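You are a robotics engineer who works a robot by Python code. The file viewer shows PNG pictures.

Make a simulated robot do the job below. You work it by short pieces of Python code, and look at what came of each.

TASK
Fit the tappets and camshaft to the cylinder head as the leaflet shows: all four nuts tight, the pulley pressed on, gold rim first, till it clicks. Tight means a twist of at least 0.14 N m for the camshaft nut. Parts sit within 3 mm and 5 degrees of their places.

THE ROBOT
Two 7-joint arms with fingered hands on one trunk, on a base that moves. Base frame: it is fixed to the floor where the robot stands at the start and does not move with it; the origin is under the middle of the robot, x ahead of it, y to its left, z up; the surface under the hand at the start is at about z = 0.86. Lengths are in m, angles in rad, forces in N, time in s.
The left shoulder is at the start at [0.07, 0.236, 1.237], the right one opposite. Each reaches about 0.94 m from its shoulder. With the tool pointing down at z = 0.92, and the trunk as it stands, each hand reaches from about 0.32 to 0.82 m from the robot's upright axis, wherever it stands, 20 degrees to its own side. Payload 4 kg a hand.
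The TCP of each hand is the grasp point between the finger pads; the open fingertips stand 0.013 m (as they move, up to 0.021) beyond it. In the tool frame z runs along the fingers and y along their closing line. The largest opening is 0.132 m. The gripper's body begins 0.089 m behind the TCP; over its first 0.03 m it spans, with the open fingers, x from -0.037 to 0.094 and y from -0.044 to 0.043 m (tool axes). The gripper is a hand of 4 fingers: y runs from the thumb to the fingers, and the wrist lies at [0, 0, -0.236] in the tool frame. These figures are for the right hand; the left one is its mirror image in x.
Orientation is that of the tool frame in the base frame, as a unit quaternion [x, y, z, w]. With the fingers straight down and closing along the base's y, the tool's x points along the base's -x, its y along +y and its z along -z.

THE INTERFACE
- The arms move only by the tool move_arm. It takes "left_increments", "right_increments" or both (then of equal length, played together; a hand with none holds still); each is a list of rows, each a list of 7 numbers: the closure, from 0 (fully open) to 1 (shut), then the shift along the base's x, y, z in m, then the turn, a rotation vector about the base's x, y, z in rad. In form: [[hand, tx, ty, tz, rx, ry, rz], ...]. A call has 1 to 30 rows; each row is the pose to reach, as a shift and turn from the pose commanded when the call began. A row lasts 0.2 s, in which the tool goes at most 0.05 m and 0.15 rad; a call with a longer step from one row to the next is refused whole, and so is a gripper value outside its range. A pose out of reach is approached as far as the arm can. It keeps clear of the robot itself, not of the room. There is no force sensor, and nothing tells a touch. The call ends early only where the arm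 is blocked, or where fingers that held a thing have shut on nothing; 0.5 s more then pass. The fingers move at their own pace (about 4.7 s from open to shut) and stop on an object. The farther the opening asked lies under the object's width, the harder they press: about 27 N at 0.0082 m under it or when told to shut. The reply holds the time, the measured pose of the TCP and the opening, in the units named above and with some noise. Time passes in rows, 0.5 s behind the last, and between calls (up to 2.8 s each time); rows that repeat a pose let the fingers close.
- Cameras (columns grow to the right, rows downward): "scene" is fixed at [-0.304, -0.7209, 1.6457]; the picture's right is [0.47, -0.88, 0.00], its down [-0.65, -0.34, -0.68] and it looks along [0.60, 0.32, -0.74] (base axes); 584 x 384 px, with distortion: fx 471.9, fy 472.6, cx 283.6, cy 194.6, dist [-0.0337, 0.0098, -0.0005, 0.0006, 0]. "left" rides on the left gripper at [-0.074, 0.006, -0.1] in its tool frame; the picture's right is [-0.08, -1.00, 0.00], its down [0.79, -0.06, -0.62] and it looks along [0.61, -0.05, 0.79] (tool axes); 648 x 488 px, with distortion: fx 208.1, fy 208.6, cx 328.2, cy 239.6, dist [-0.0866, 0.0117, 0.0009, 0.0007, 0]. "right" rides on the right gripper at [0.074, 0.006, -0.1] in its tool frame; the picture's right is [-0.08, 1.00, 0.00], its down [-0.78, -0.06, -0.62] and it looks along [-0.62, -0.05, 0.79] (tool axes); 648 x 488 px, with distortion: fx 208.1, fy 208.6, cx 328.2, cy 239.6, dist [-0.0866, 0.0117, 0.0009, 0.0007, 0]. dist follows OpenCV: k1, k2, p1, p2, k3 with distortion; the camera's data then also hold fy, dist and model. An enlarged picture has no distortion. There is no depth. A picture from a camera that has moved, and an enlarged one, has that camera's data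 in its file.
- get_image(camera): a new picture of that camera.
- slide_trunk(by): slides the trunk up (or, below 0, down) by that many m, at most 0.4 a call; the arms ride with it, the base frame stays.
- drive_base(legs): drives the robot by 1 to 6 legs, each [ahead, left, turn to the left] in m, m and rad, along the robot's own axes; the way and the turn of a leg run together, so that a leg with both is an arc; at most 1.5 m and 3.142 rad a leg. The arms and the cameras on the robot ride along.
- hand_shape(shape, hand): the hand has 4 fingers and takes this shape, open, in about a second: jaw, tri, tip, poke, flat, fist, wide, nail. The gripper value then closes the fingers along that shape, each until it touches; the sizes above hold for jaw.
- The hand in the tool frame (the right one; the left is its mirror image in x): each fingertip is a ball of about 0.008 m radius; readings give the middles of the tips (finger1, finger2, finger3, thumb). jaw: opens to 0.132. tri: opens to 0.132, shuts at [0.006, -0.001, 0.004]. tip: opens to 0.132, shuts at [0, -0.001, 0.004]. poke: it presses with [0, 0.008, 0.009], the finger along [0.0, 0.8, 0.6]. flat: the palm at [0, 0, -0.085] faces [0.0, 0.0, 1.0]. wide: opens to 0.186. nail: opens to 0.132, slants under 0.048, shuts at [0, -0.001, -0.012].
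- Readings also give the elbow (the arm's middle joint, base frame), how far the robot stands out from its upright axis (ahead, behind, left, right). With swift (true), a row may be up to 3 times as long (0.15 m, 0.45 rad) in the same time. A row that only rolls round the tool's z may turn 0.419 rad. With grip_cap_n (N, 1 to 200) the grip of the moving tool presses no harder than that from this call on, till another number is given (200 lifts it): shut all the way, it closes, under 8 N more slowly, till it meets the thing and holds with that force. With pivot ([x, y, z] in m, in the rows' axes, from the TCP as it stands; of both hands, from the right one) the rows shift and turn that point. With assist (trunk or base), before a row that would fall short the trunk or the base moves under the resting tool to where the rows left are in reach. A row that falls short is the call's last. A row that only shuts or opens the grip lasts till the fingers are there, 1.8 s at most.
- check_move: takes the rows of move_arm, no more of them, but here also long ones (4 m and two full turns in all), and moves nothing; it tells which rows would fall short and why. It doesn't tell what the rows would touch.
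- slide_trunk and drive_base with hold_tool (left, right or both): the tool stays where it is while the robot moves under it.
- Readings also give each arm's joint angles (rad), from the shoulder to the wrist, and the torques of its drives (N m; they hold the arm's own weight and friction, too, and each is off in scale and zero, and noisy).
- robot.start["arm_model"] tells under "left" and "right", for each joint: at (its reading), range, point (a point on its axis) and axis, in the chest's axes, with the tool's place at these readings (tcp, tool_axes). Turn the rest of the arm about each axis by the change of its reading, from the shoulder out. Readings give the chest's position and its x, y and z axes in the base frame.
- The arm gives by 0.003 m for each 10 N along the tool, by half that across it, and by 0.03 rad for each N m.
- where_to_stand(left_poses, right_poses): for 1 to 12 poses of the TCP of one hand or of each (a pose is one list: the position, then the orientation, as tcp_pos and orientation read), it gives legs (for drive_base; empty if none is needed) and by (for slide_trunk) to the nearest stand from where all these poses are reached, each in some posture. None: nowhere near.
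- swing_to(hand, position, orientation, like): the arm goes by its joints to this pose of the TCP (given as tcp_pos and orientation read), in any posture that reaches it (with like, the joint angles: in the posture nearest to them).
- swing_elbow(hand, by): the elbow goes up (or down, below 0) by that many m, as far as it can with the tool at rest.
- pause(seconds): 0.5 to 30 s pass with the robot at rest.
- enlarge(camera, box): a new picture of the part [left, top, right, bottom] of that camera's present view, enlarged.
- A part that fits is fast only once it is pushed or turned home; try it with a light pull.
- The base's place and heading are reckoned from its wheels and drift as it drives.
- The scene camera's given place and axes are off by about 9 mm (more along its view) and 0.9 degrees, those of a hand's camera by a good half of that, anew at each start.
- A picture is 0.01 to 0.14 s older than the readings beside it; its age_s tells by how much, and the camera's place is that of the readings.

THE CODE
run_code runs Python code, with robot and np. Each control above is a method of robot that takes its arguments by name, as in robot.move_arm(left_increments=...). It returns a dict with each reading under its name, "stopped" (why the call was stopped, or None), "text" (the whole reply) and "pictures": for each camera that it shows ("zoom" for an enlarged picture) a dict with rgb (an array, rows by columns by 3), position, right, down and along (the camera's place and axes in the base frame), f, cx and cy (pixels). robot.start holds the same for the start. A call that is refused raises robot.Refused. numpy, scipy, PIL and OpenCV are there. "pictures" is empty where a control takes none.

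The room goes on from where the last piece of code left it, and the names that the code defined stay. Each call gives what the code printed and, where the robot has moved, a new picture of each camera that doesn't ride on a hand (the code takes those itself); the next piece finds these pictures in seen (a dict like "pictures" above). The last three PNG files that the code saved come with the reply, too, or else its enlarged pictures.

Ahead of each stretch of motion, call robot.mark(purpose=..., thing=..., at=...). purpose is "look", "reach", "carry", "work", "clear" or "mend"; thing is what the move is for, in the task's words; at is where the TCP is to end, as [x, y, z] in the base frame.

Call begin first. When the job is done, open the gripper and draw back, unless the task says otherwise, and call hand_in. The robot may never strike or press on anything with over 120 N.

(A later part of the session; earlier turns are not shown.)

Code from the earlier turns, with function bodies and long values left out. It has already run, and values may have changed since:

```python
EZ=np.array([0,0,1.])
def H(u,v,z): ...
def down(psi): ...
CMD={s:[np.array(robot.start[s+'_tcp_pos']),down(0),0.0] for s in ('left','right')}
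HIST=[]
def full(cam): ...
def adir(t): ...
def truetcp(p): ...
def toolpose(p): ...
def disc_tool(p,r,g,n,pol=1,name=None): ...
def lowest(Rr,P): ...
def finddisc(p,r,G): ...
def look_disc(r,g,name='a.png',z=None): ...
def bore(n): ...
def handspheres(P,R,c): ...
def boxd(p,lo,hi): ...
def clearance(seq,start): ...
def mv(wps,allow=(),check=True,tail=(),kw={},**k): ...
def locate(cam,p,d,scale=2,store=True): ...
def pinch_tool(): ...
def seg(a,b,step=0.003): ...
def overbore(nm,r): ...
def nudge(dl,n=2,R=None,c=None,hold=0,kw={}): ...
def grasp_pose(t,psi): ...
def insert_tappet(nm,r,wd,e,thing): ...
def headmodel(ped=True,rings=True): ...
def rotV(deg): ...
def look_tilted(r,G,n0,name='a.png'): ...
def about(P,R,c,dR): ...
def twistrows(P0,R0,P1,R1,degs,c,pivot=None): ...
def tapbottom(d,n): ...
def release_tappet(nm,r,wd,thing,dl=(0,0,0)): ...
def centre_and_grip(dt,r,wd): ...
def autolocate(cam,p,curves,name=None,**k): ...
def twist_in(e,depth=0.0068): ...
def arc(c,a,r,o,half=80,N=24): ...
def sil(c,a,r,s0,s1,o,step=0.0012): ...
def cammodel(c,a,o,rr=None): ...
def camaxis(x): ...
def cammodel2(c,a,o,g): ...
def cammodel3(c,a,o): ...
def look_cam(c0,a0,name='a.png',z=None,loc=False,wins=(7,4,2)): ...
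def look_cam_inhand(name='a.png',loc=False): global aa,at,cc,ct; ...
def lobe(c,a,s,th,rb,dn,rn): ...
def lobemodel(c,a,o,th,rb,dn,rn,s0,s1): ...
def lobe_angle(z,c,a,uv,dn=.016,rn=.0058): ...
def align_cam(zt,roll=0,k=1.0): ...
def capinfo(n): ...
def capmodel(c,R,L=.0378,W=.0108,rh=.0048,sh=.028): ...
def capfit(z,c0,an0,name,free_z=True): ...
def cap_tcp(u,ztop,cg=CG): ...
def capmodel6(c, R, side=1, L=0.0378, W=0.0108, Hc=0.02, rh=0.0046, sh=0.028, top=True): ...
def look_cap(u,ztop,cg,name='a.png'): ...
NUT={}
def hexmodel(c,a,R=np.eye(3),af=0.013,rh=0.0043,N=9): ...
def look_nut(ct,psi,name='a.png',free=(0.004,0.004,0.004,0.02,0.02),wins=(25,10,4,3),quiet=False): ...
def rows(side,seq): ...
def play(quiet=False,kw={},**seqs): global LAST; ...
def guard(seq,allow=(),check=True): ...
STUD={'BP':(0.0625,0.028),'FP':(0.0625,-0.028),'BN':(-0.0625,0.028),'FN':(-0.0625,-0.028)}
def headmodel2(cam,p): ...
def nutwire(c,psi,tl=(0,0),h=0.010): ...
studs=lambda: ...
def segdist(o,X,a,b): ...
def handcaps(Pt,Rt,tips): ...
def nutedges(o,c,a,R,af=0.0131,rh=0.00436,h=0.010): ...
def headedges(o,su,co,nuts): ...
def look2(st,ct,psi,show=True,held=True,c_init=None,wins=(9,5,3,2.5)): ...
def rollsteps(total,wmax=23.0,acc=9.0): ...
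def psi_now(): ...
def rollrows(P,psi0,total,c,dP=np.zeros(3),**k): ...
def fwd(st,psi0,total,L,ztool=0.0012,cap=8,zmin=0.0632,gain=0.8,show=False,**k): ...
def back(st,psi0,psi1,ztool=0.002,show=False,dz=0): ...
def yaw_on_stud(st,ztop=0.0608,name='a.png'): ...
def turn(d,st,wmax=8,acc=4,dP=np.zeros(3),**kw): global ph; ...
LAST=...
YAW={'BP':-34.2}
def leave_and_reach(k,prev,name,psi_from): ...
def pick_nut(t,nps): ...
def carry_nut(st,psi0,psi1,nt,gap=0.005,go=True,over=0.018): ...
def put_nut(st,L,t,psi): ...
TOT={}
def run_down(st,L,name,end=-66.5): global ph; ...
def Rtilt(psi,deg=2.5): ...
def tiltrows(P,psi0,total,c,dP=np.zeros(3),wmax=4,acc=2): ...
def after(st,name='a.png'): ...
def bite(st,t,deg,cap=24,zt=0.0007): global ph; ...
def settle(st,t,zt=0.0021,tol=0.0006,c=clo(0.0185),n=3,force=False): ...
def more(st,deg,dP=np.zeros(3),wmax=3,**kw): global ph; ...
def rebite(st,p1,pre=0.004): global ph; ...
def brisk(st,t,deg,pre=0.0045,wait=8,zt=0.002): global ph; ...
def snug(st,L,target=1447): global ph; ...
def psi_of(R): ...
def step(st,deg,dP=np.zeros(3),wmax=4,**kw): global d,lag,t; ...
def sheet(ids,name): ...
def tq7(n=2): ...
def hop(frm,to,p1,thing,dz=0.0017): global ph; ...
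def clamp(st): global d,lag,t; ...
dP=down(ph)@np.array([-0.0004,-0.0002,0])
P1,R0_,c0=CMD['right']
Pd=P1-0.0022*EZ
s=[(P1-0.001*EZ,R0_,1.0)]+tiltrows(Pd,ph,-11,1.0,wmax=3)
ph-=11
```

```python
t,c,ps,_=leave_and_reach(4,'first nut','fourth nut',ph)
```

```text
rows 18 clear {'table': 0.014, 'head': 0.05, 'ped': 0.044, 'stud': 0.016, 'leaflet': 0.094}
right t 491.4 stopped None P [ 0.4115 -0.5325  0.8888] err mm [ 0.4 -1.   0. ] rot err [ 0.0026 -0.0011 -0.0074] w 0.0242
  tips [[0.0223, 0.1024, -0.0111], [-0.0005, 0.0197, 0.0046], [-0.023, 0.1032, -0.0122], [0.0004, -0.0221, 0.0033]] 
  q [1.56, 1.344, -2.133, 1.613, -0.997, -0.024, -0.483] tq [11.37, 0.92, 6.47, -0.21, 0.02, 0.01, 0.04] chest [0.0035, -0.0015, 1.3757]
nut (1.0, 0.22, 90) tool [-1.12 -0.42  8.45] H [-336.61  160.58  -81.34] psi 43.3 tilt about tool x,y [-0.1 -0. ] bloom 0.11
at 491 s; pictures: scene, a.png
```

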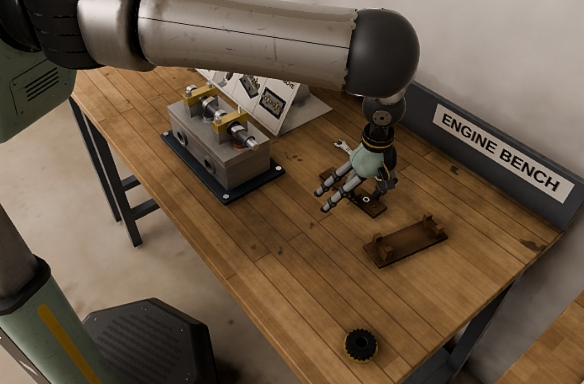

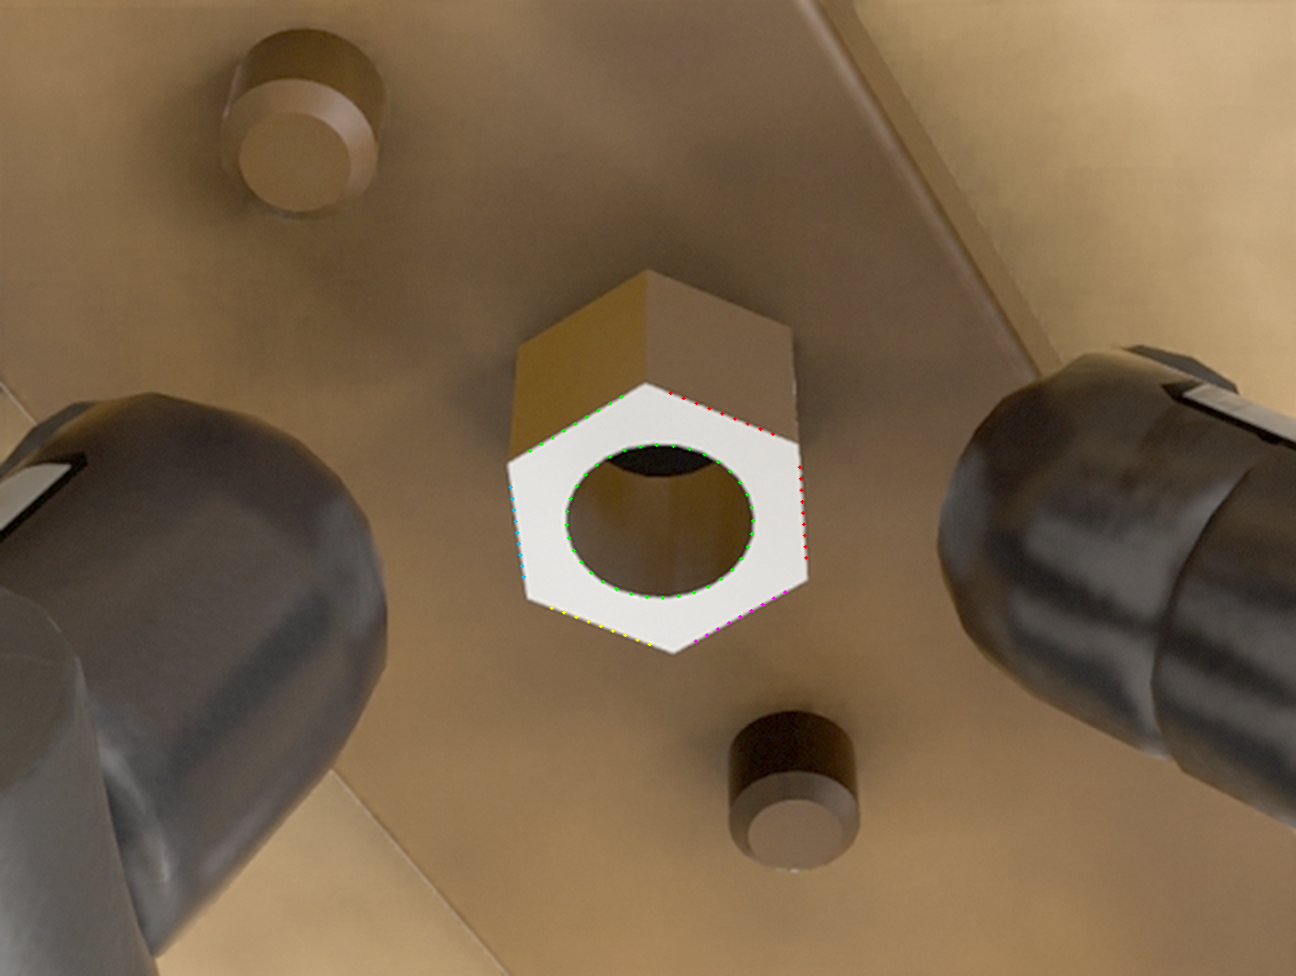

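```python
t,ok=pick_nut(t,NUT[4][1]); print(ok)
for c,r in HIST:
    if r['clock'] in (207.2,289.2,382.9): print(r['clock'],psi_of(c['right'][1]))
print(TOT,YAW)
```

```text
nut (1.0, 0.24, 90) tool [-1.12 -0.32  2.69] H [-336.51  161.7   -82.71] psi 43.0 tilt about tool x,y [-0.1 -0. ] bloom 0.12
nut (0.82, 0.23, 83) tool [-1.2  -1.42  2.71] H [-339.    161.28  -82.98] psi 43.1 tilt about tool x,y [ 0.3 -0.2] bloom 0.12
nut (0.81, 0.24, 84) tool [-1.15 -1.43  2.76] H [-338.59  161.65  -69.78] psi 42.4 tilt about tool x,y [-0.1 -0.2] bloom 0.1
w 0.0099
True
207.2 -109.99999999999999
289.2 -146.50000000000003
382.9 -158.5
{'FN': np.float64(1482.1808866871304), 'BP': np.float64(1483.8768860153125), 'FP': np.float64(1487.29073878904)} {'BP': np.float64(-34.576886015312404), 'FN': np.float64(-69.1837761621279), 'FP': np.float64(-26.190738789040267)}
at 495 s; pictures: scene, a.png
```

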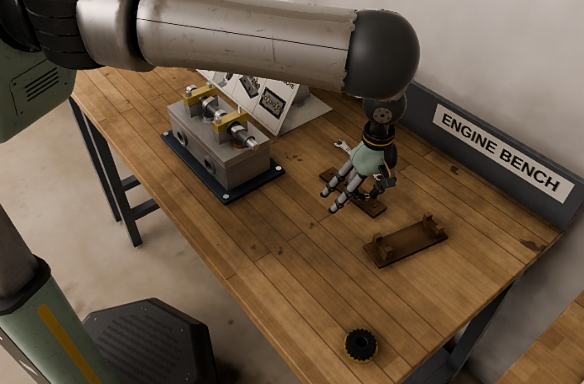

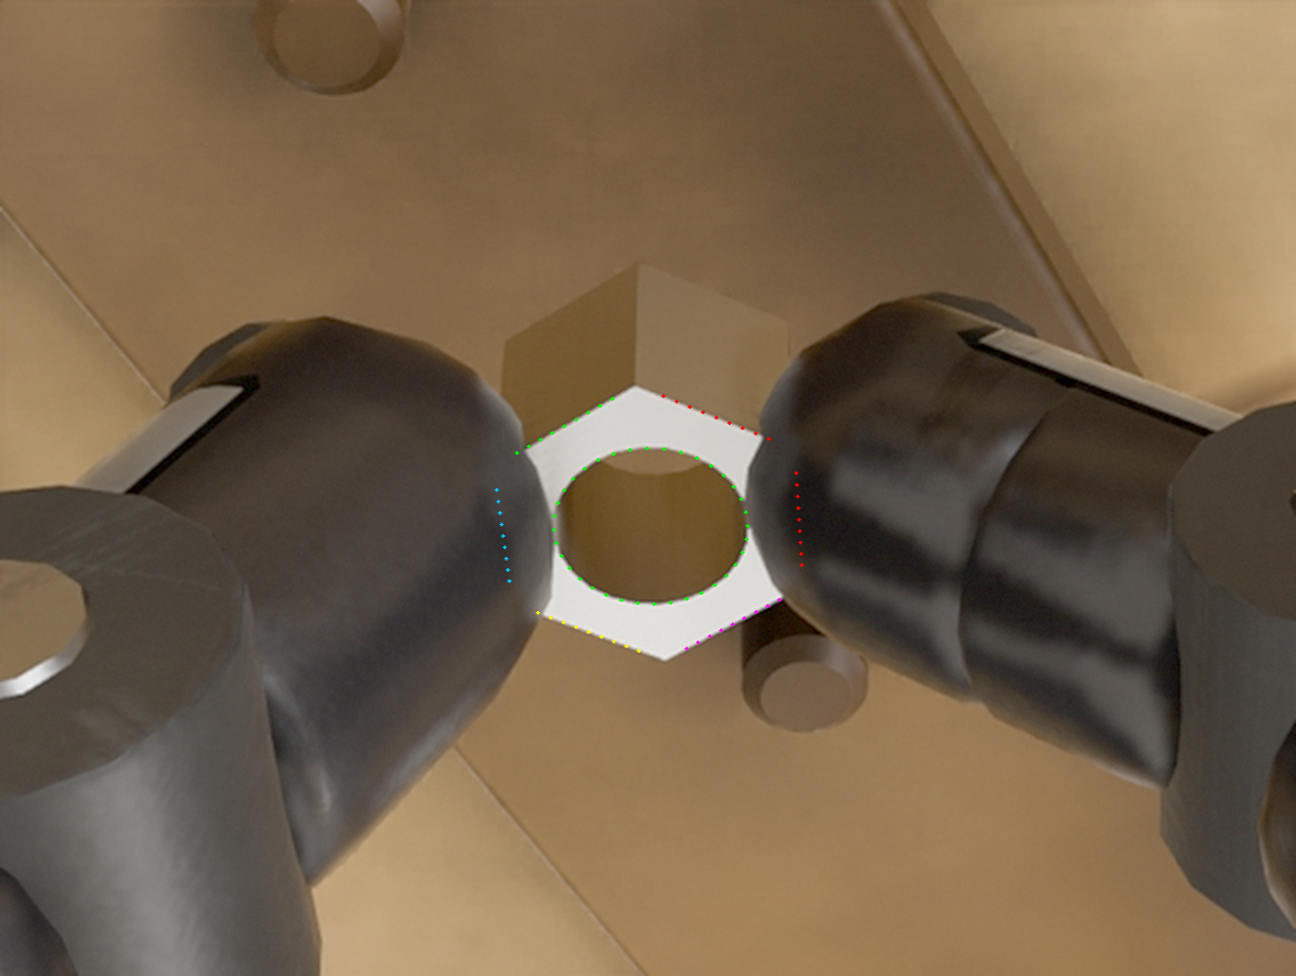

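```python
robot.mark(purpose='carry',thing='fourth nut',at=H(*STUD['BN'],0.066).tolist())
carry_nut('BN',psi_now(),200.0,t); ph=200.0
L1=look2('BN',t,200.0)
```

```text
rows 23 clear {'table': 0.025, 'head': 0.073, 'ped': 0.042, 'stud': 0.009, 'leaflet': 0.092}
right t 500.3 stopped None P [ 0.4015 -0.2292  1.0463] err mm [ 0.3 -0.7 -1.9] rot err [ 0.002   0.0003 -0.0013] w 0.0099
  tips [[0.023, 0.0856, 0.0009], [-0.0001, 0.0107, 0.0053], [-0.0233, 0.0884, -0.0009], [0.0, -0.0147, 0.0027]] 
  q [1.925, 0.864, -2.068, 2.278, -1.251, 0.028, -2.129] tq [14.55, -1.82, 6.13, -0.31, 0.15, -0.07, -0.01] chest [0.0047, -0.0004, 1.3762]
inl 0.84 {'top': [-0.81, 0.2, 81.05], 'bot': [-0.67, 0.32, 71.05], 'tool': [-0.49, -1.38, 1.85], 'tcp': [-1.49, 1.5, 82.9]} psi 200.1 offs [-0.26 -0.26 -1.61 -0.49 -0.75 -0.11  0.06  0.51  0.21]
at 500 s; pictures: scene, h.png, a.png, l.png
```

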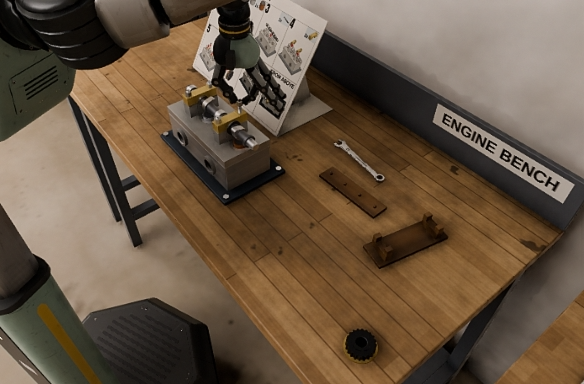

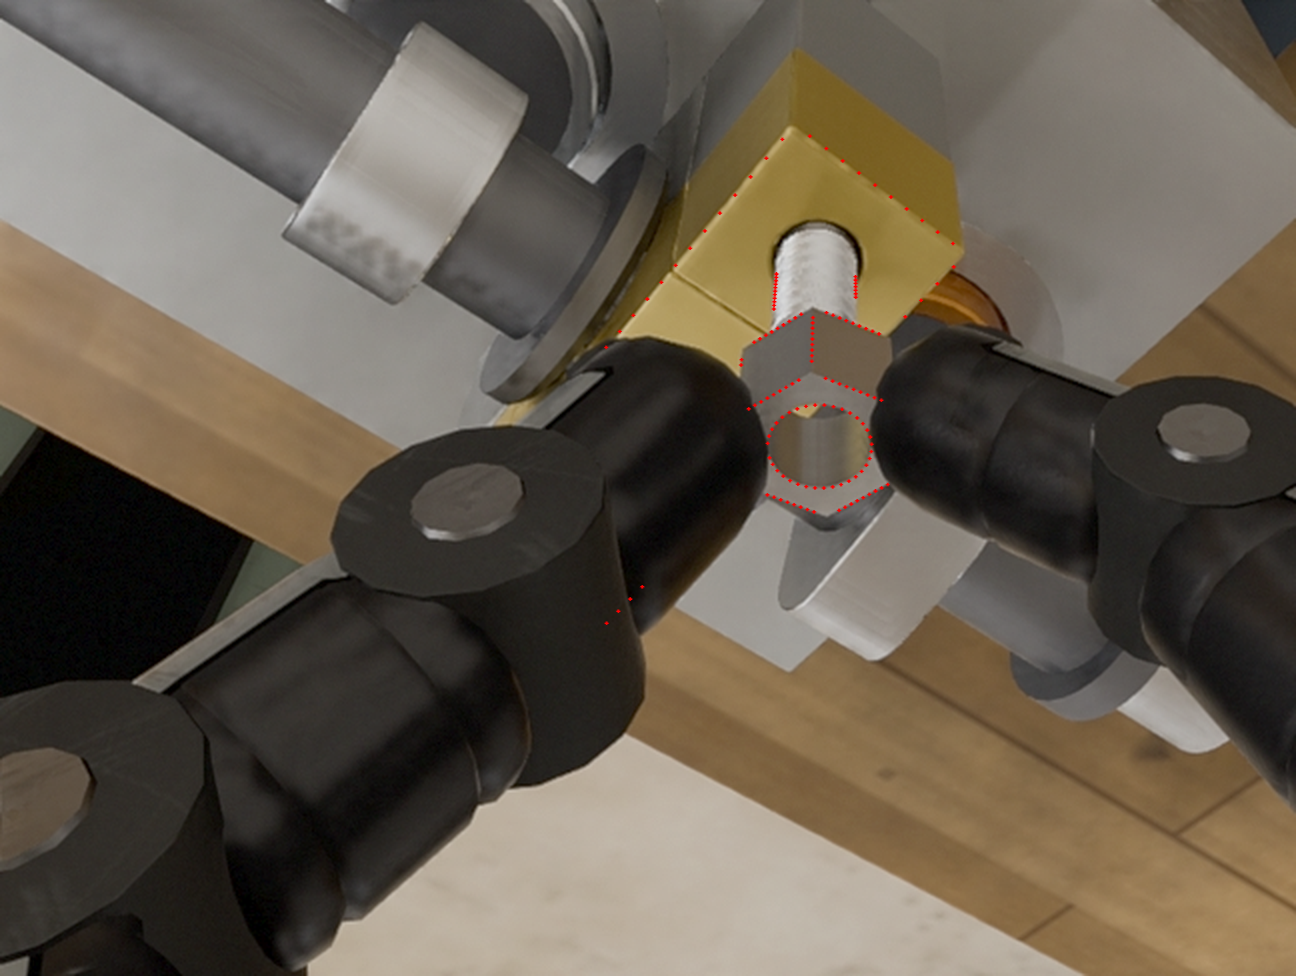

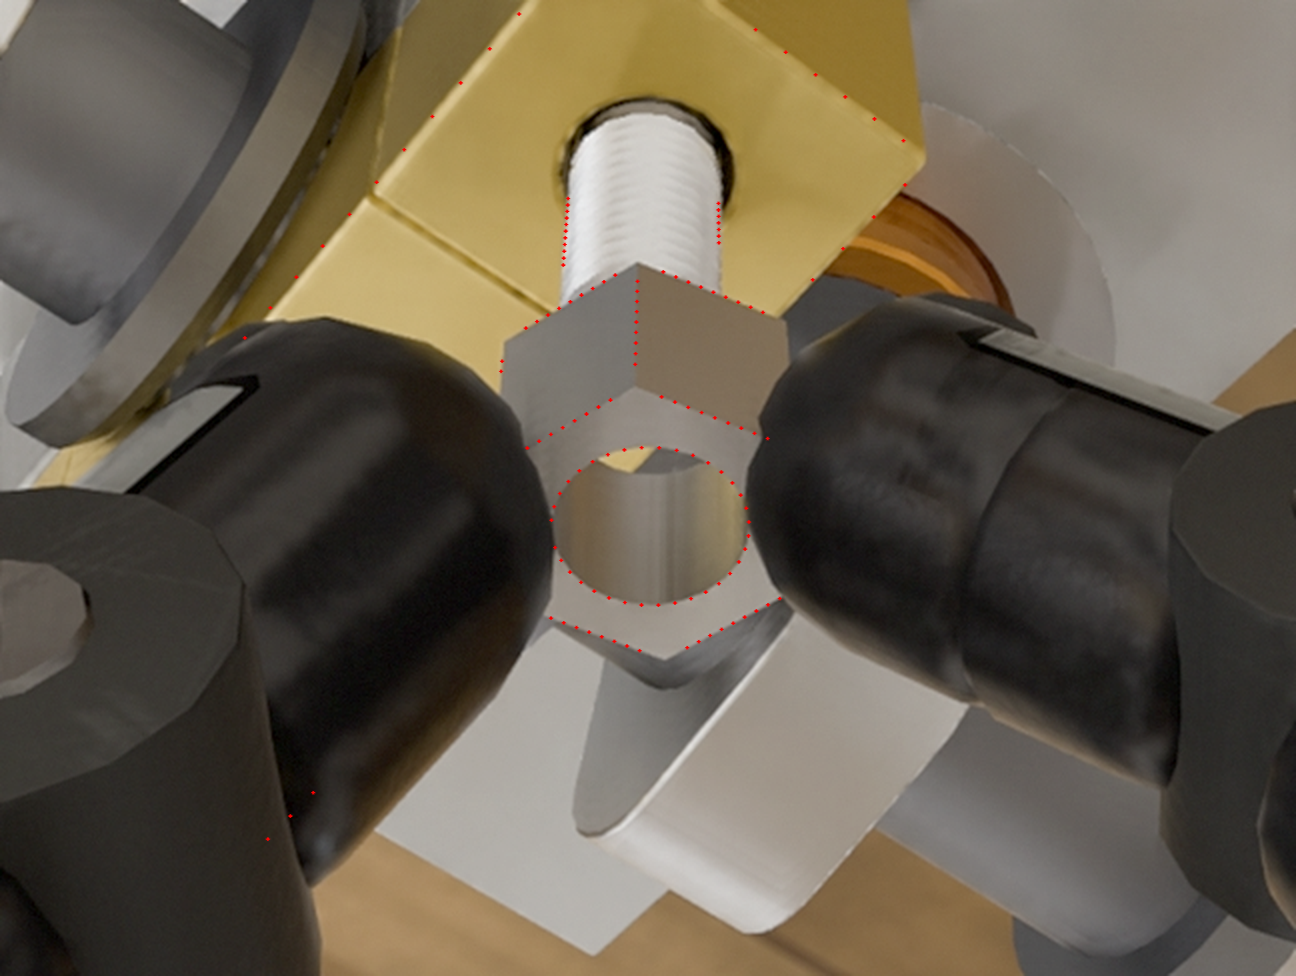

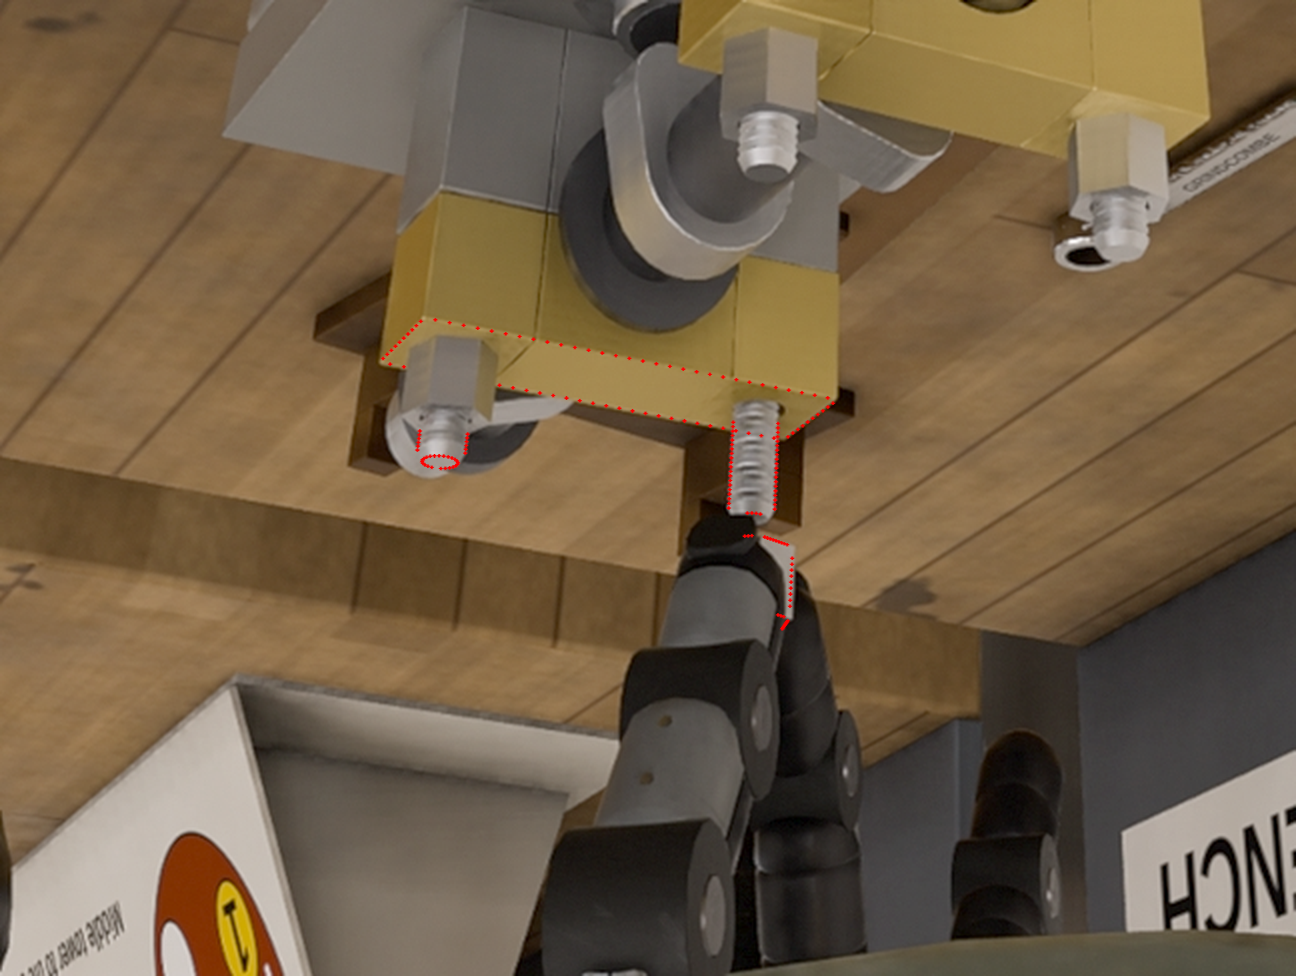

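```python
L1,ok=put_nut('BN',L1,t,200.0); print(ok)
```

```text
inl 0.81 {'top': [0.61, -0.08, 72.96], 'bot': [0.73, 0.01, 62.96], 'tool': [-0.5, -1.38, 1.86], 'tcp': [-0.05, 1.23, 74.82]} psi 200.2 offs [-0.15  0.37 -1.77 -0.51 -0.45 -0.02  0.57  0.45  5.55]
right t 502.9 stopped None P [ 0.4019 -0.2289  1.0287] err mm [ 0.8 -0.5 -1. ] rot err [-0.0023  0.0016 -0.0013] w 0.0099
  tips [[0.0234, 0.0865, 0.0005], [0.0004, 0.0102, 0.0044], [-0.0233, 0.0884, -0.0009], [0.0, -0.0147, 0.0027]] 
  q [1.901, 0.846, -2.107, 2.257, -1.215, -0.009, -2.14] tq [13.42, -1.66, 4.76, -0.5, 0.09, -0.15, -0.03] chest [0.0039, -0.0001, 1.376]
inl 0.74 {'top': [-0.24, -0.34, 65.32], 'bot': [-0.17, -0.18, 55.32], 'tool': [-0.17, -1.56, -0.18], 'tcp': [-1.26, 0.86, 65.14]} psi 200.0 offs [-0.97 -0.85 -2.37 -0.63 -1.9  -0.43 -0.2   0.53 14.75]
True
at 503 s; pictures: scene, h.png, a.png, l.png
```

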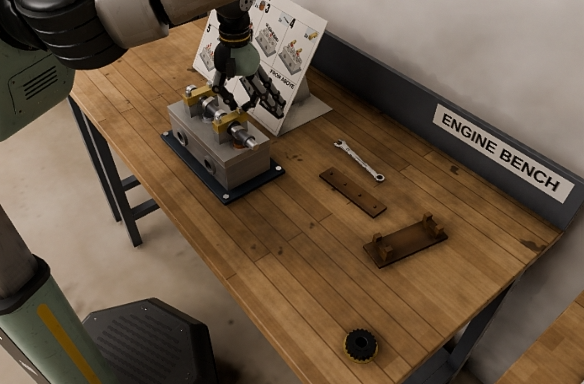

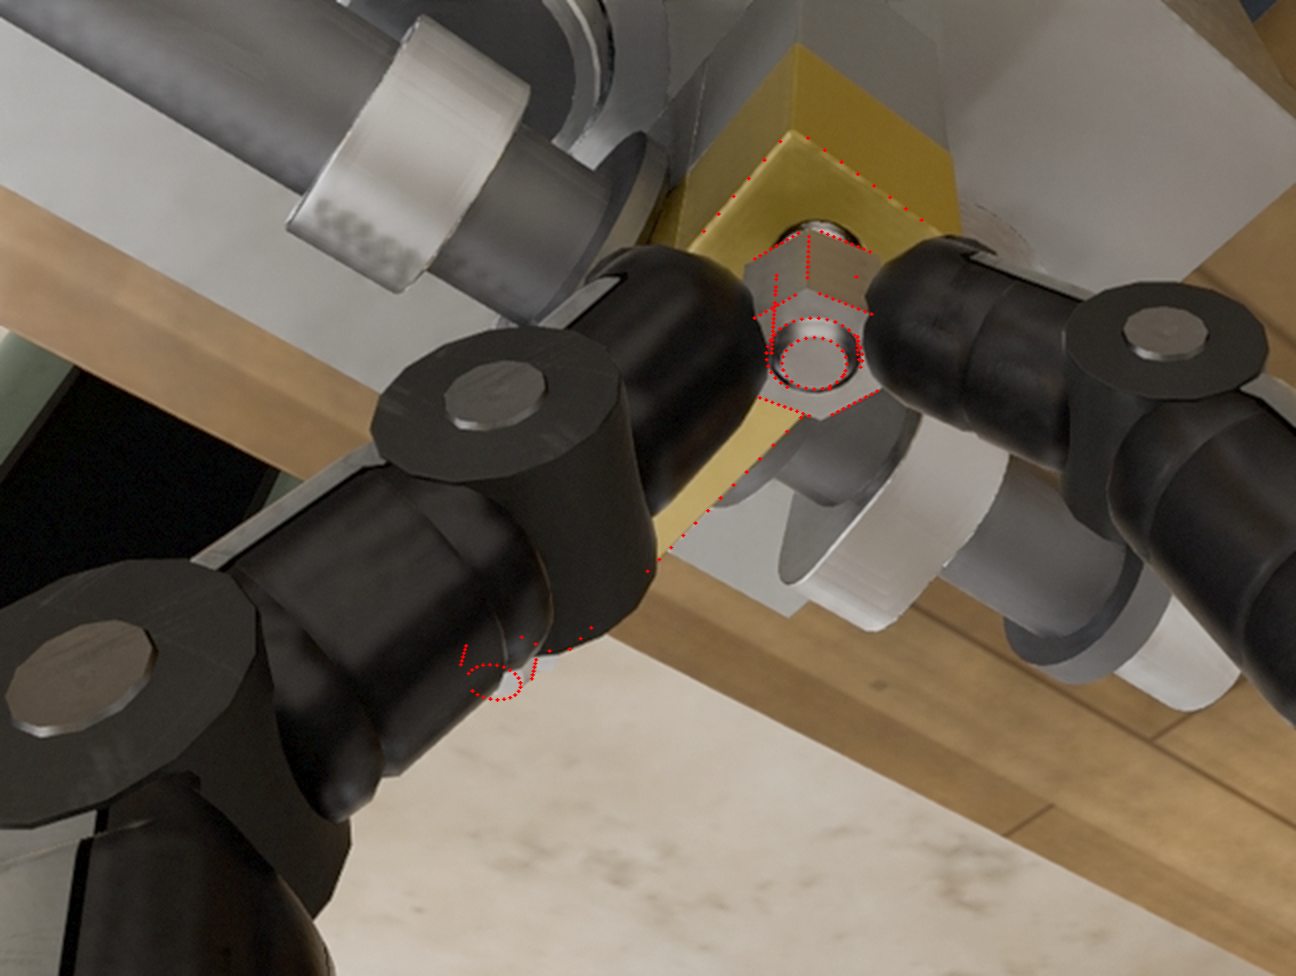

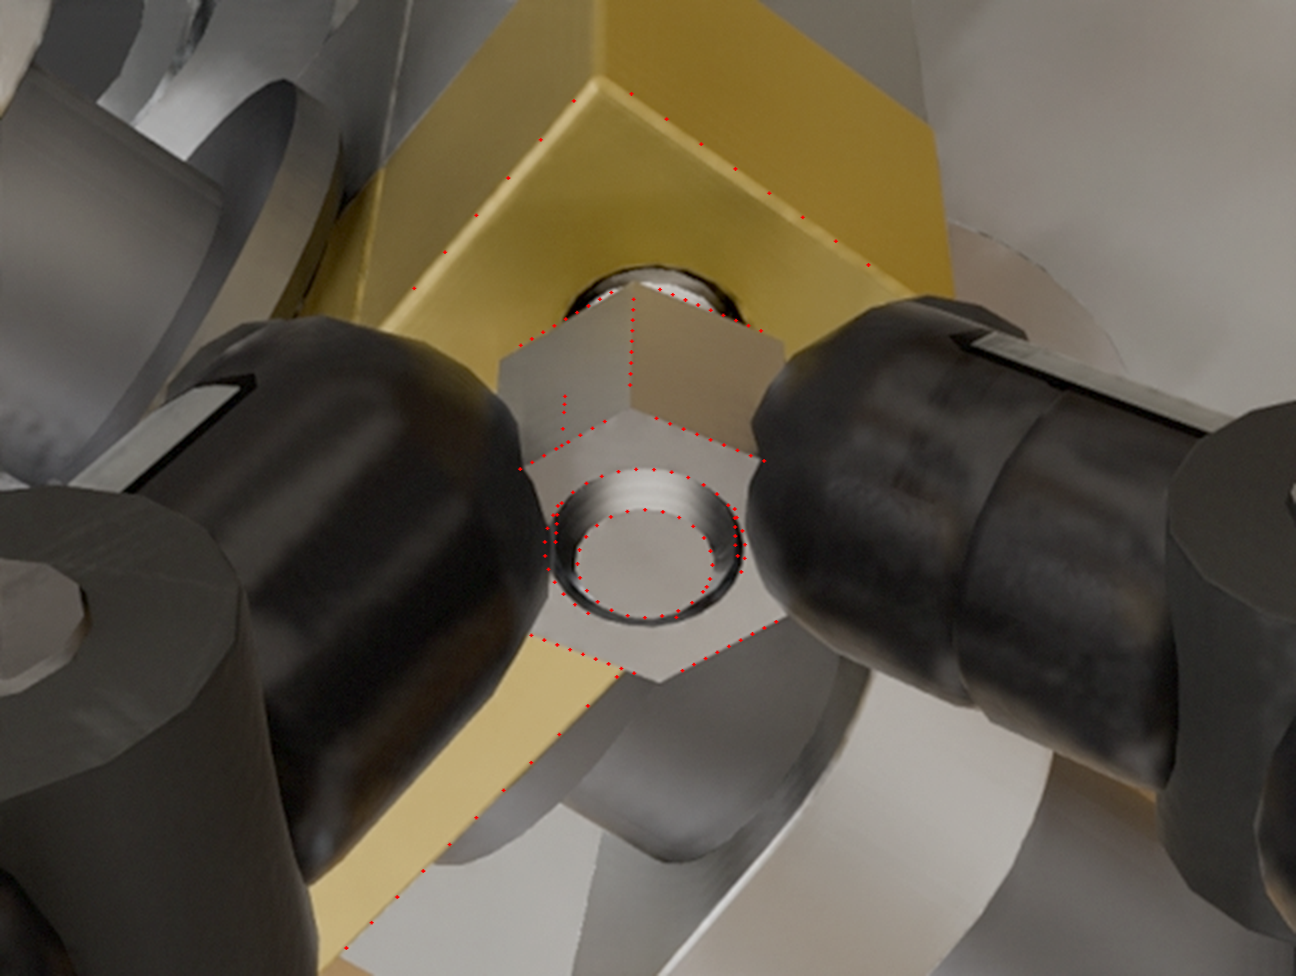

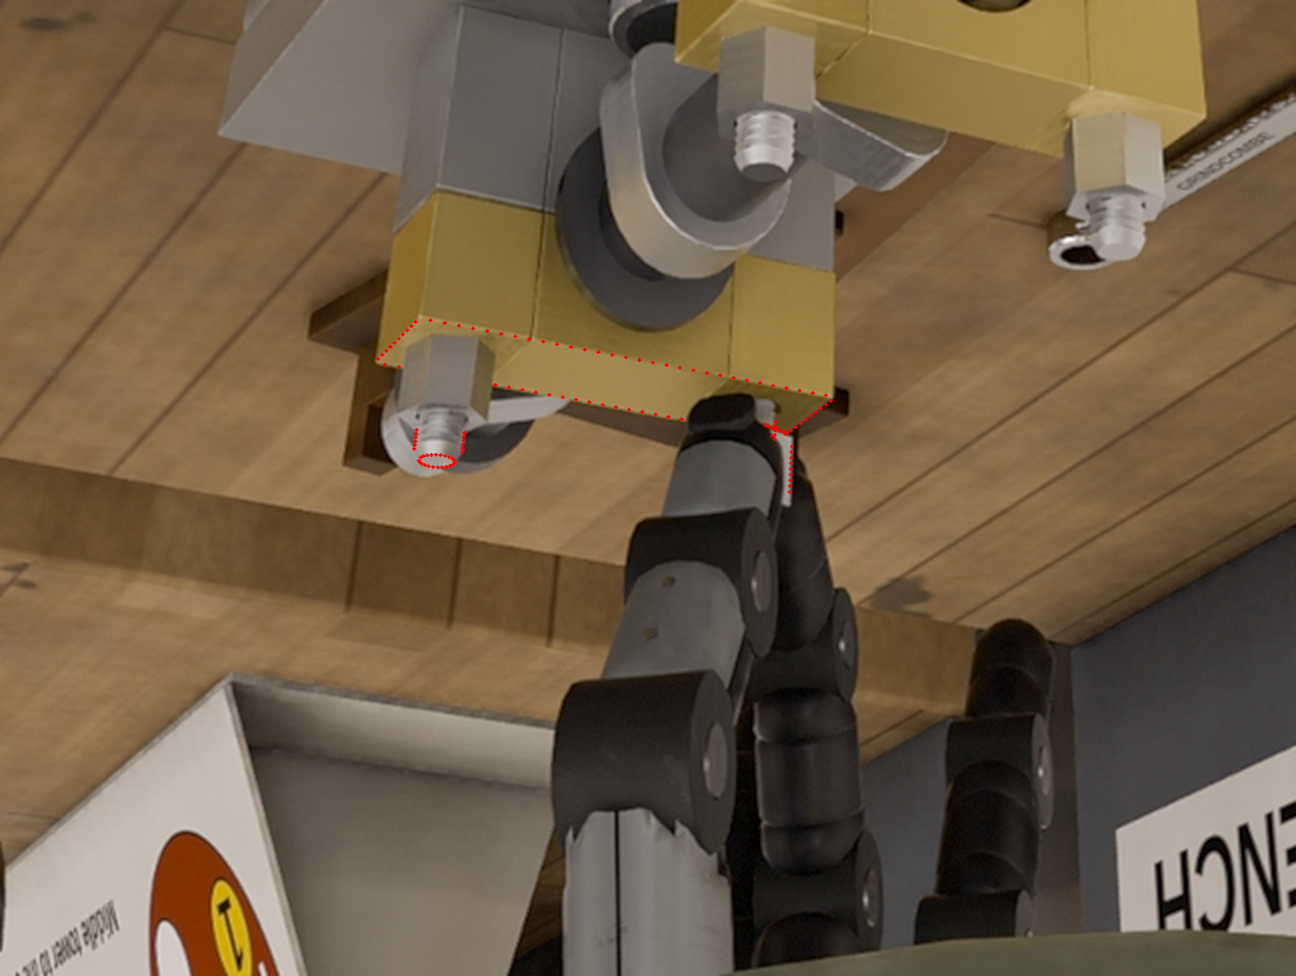

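```python
L1,ok=run_down('BN',L1,'fourth nut',end=-63); print(ok)
```

```text
q [1.833, 0.867, -2.019, 2.257, -1.272, -0.024, 2.442]
inl 0.7 {'top': [0.05, -0.17, 65.14], 'bot': [0.11, -0.16, 55.14], 'tool': [0.56, -1.22, -0.12], 'tcp': [0.64, 1.03, 65.02]} psi -59.6 offs [-0.16 -0.89 -1.21 -0.48 -1.08 -0.21 -0.34  0.53  6.45]
CHECK 259.6726662258083
inl 0.72 {'top': [0.08, -0.18, 65.15], 'bot': [0.16, -0.18, 55.15], 'tool': [0.59, -1.22, -0.16], 'tcp': [0.66, 1.05, 64.99]} psi -59.6 offs [-0.14 -0.88 -1.2  -0.47 -1.11 -0.2  -0.31  0.57  5.98]
False
at 506 s; pictures: scene, h.png, a.png, l.png
```

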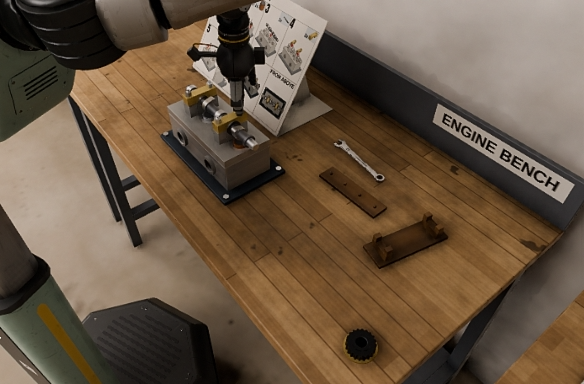

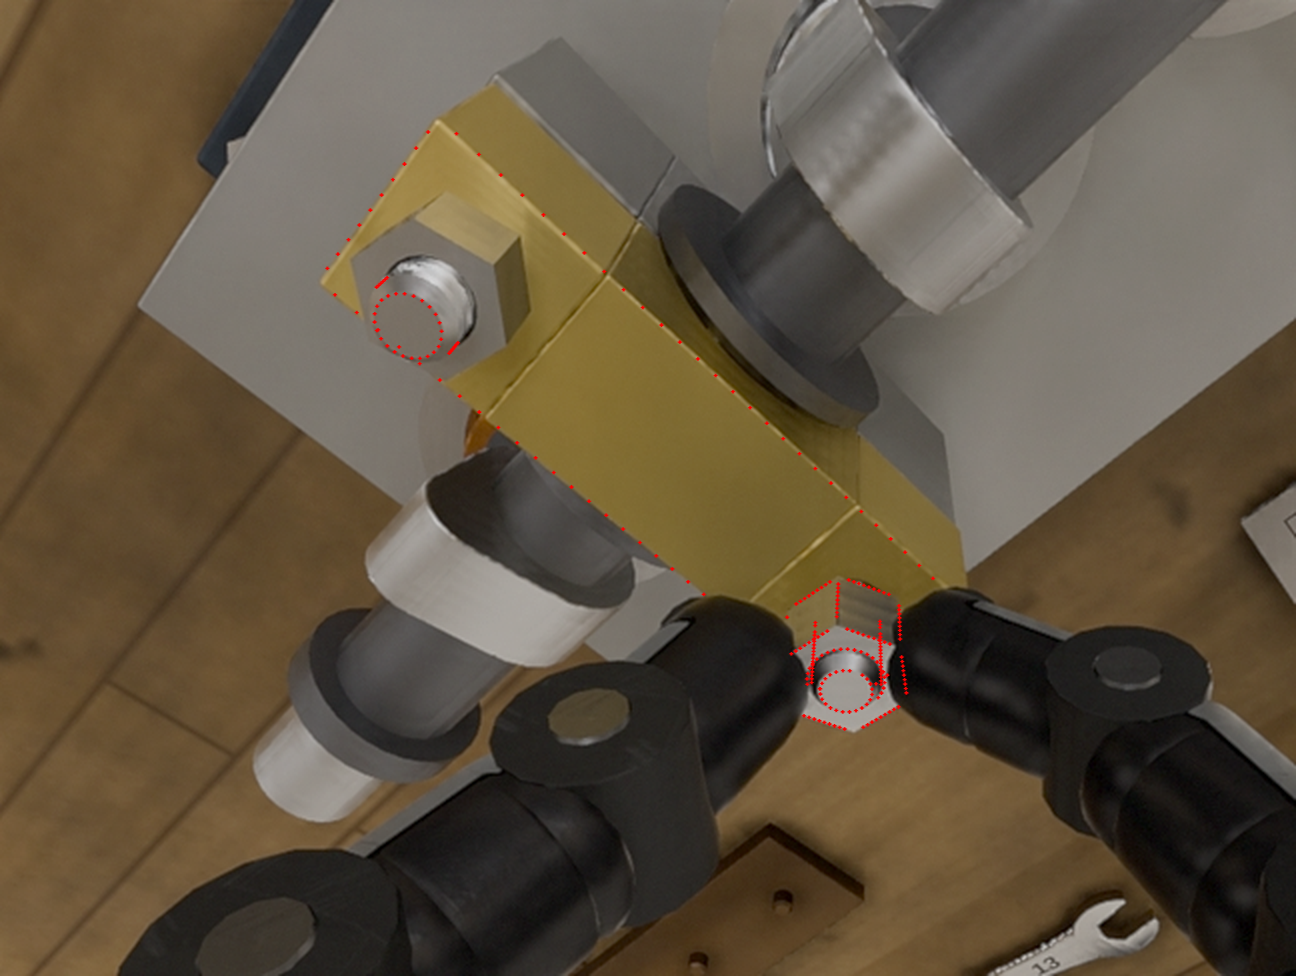

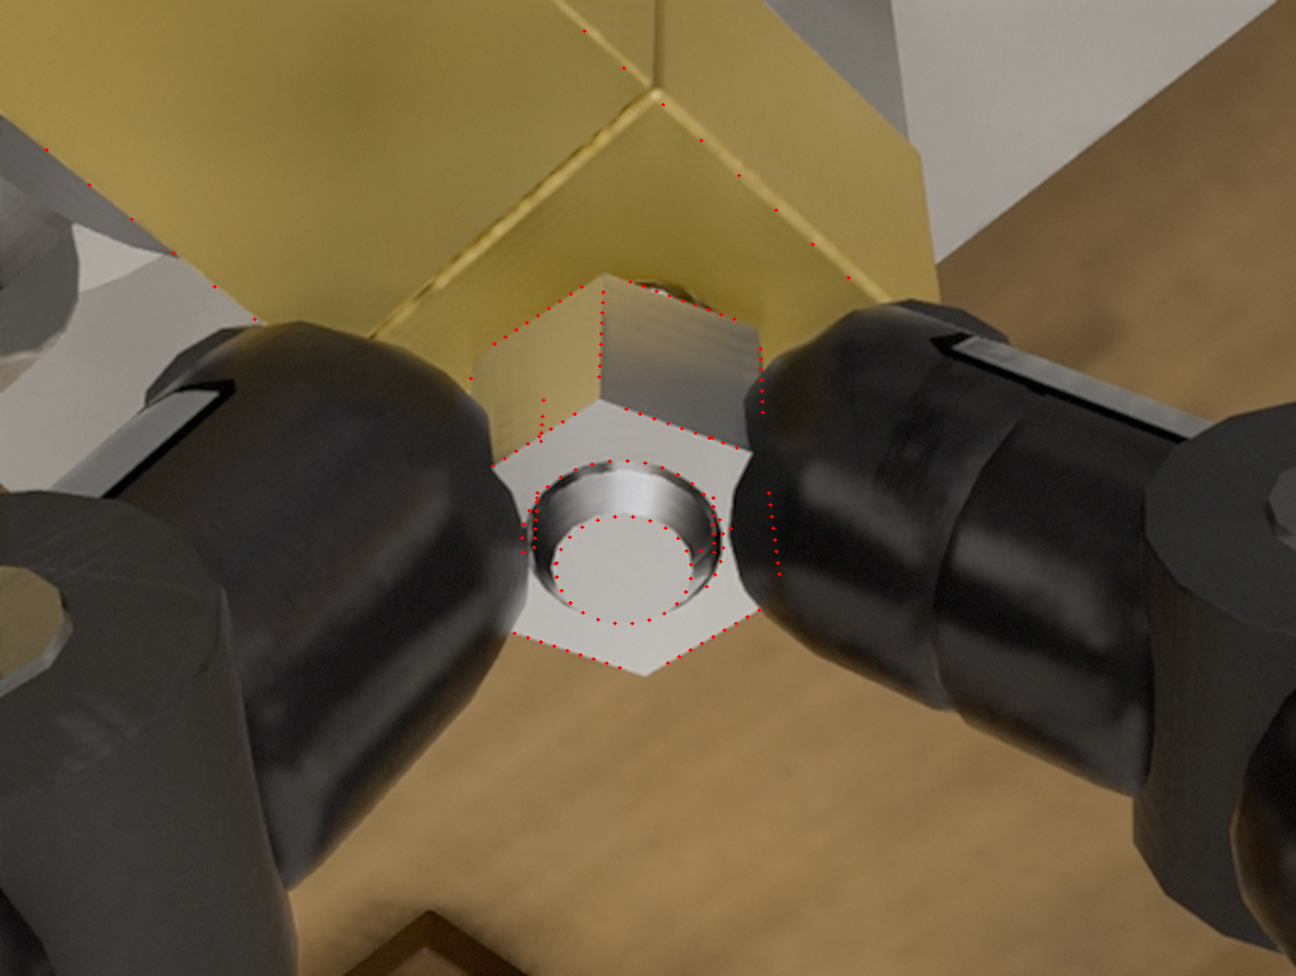

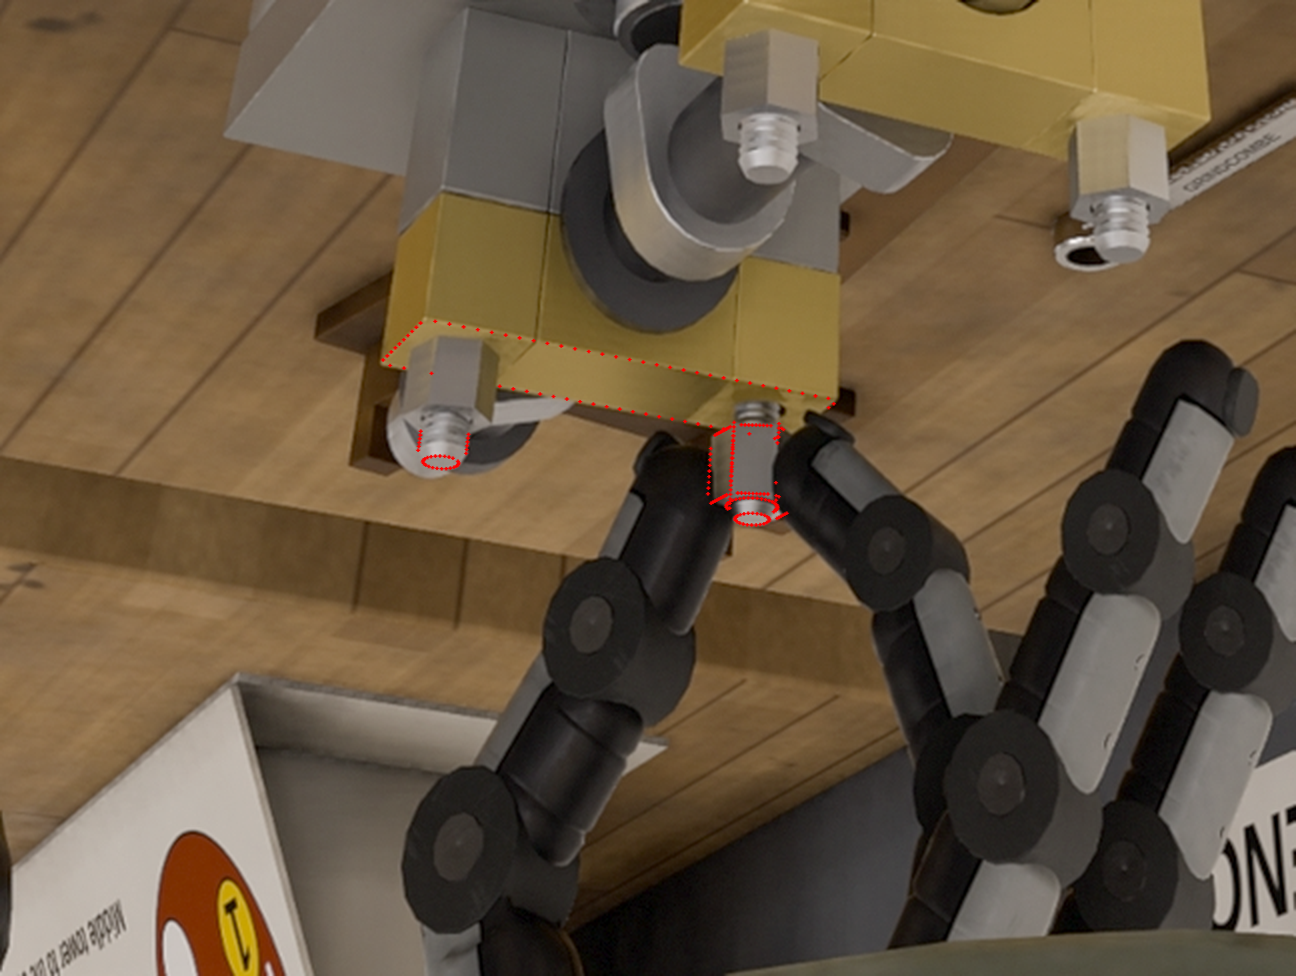

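```python
def run_on(st,L,end,z0=0.0558):
    global ph
    for i in range(4):
        if abs(L['psi']-ph)>8 or LAST['stopped'] or abs(z0-L['bot'][2]-TOT[st]/360*0.00125)>0.0008: print('CHECK',TOT[st]); return look2(st,[0,0,0.0015],ph+2),False
        p1=L['psi']+300; L=back(st,ph,p1,dz=0.001 if i==0 else 0.0002,show=(i==3)); ph=p1
        if np.hypot(*L['top'][:2])>0.001 or abs(L['psi']-p1)>4: print('CHECK fit',i); return L,False
        if i==3: break
        L=fwd(st,p1,p1-end,L,zmin=0.0638); ph=end; TOT[st]+=p1-L['psi']
    print('total',TOT[st]); return L,True
L1,ok=run_on('BN',L1,-63); print(ok)
```

```text
back t 510.4 None w 0.0198 q [2.002, 0.803, -2.239, 2.267, -1.119, 0.012, -2.831] tq [15.2, -2.08, 5.79, -0.48, 0.18, -0.1, 0.03] elbow [0.3129, -0.4693, 1.4675]
inl 0.78 {'top': [-0.04, -0.02, 64.95], 'bot': [0.08, 0.07, 54.95], 'tool': [1.47, -2.11, 0.23], 'tcp': [-1.73, 1.92, 65.18]} psi 240.0 offs [ 0.23 -0.36 -0.83 -0.37 -0.99 -0.2   0.1   0.55 10.59]
fwd t 514.7 None w 0.0132 q [1.857, 0.859, -2.044, 2.262, -1.258, -0.017, 2.459] tq [14.35, -2.25, 6.7, -0.33, 0.41, 0.27, 0.01] elbow [0.313, -0.4803, 1.4312]
inl 0.73 {'top': [-0.0, -0.08, 63.99], 'bot': [0.05, -0.11, 53.99], 'tool': [-0.25, -1.14, 1.69], 'tcp': [1.04, 0.45, 65.67]} psi -60.2 offs [-0.16 -0.88 -1.18 -0.47 -1.86 -0.47 -0.37  0.56  6.3 ]
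back t 519.1 None w 0.0196 q [1.998, 0.791, -2.238, 2.267, -1.117, 0.009, -2.812] tq [14.6, -2.71, 5.85, -0.92, 0.09, 0.05, 0.06] elbow [0.3162, -0.4643, 1.4664]
inl 0.76 {'top': [-0.09, -0.07, 63.89], 'bot': [0.02, 0.01, 53.89], 'tool': [-1.31, -0.47, 1.33], 'tcp': [1.15, 0.54, 65.22]} psi 239.2 offs [ 0.19 -0.34 -0.72 -0.57 -1.58 -0.41  0.06  0.38 11.54]
fwd t 523.7 None w 0.0096 q [1.812, 0.874, -2.002, 2.26, -1.283, -0.035, 2.452] tq [14.23, -0.52, 5.89, -0.8, -0.26, -0.2, 0.02] elbow [0.3112, -0.4841, 1.4218]
inl 0.71 {'top': [-0.03, 0.03, 62.86], 'bot': [0.01, -0.0, 52.86], 'tool': [-0.13, 0.31, 0.99], 'tcp': [-0.19, -0.27, 63.84]} psi -61.6 offs [-0.07 -0.81 -1.07 -0.66 -2.29 -0.56 -0.36  0.56  5.69]
back t 528.2 None w 0.0208 q [2.005, 0.798, -2.241, 2.274, -1.115, 0.007, -2.786] tq [14.51, -2.89, 6.17, -0.8, 0.17, 0.1, 0.01] elbow [0.3124, -0.4686, 1.4658]
inl 0.81 {'top': [-0.11, -0.09, 62.84], 'bot': [-0.0, -0.03, 52.84], 'tool': [0.14, -0.05, 2.17], 'tcp': [-0.26, -0.07, 65.01]} psi 238.1 offs [ 0.13 -0.28 -0.62 -0.57 -1.65 -0.44  0.05  0.45 11.33]
fwd t 532.5 None w 0.0152 q [1.798, 0.873, -1.977, 2.258, -1.304, -0.037, 2.456] tq [14.4, -2.04, 6.8, 0.11, 0.41, 0.41, 0.02] elbow [0.3129, -0.4846, 1.4164]
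inl 0.7 {'top': [-0.02, -0.08, 61.8], 'bot': [0.02, -0.15, 51.8], 'tool': [0.38, -0.46, 1.21], 'tcp': [0.1, 0.51, 63.01]} psi -59.6 offs [-0.15 -0.78 -1.31 -0.51 -1.97 -0.51 -0.31  0.54  5.97]
back t 536.8 None w 0.021 q [2.002, 0.794, -2.243, 2.276, -1.112, 0.002, -2.817] tq [14.92, -3.05, 6.37, -0.93, 0.06, 0.0, 0.03] elbow [0.3159, -0.4652, 1.4679]
inl 0.79 {'top': [-0.15, 0.01, 61.8], 'bot': [-0.09, 0.07, 51.8], 'tool': [0.23, 0.6, 1.35], 'tcp': [-0.32, -0.62, 63.15]} psi 240.5 offs [-0.13 -0.75 -1.27 -0.38 -0.18  0.06 -0.07  1.02  9.91]
total 1159.6163861970163
True
at 537 s; pictures: scene, h.png, a.png, l.png
```

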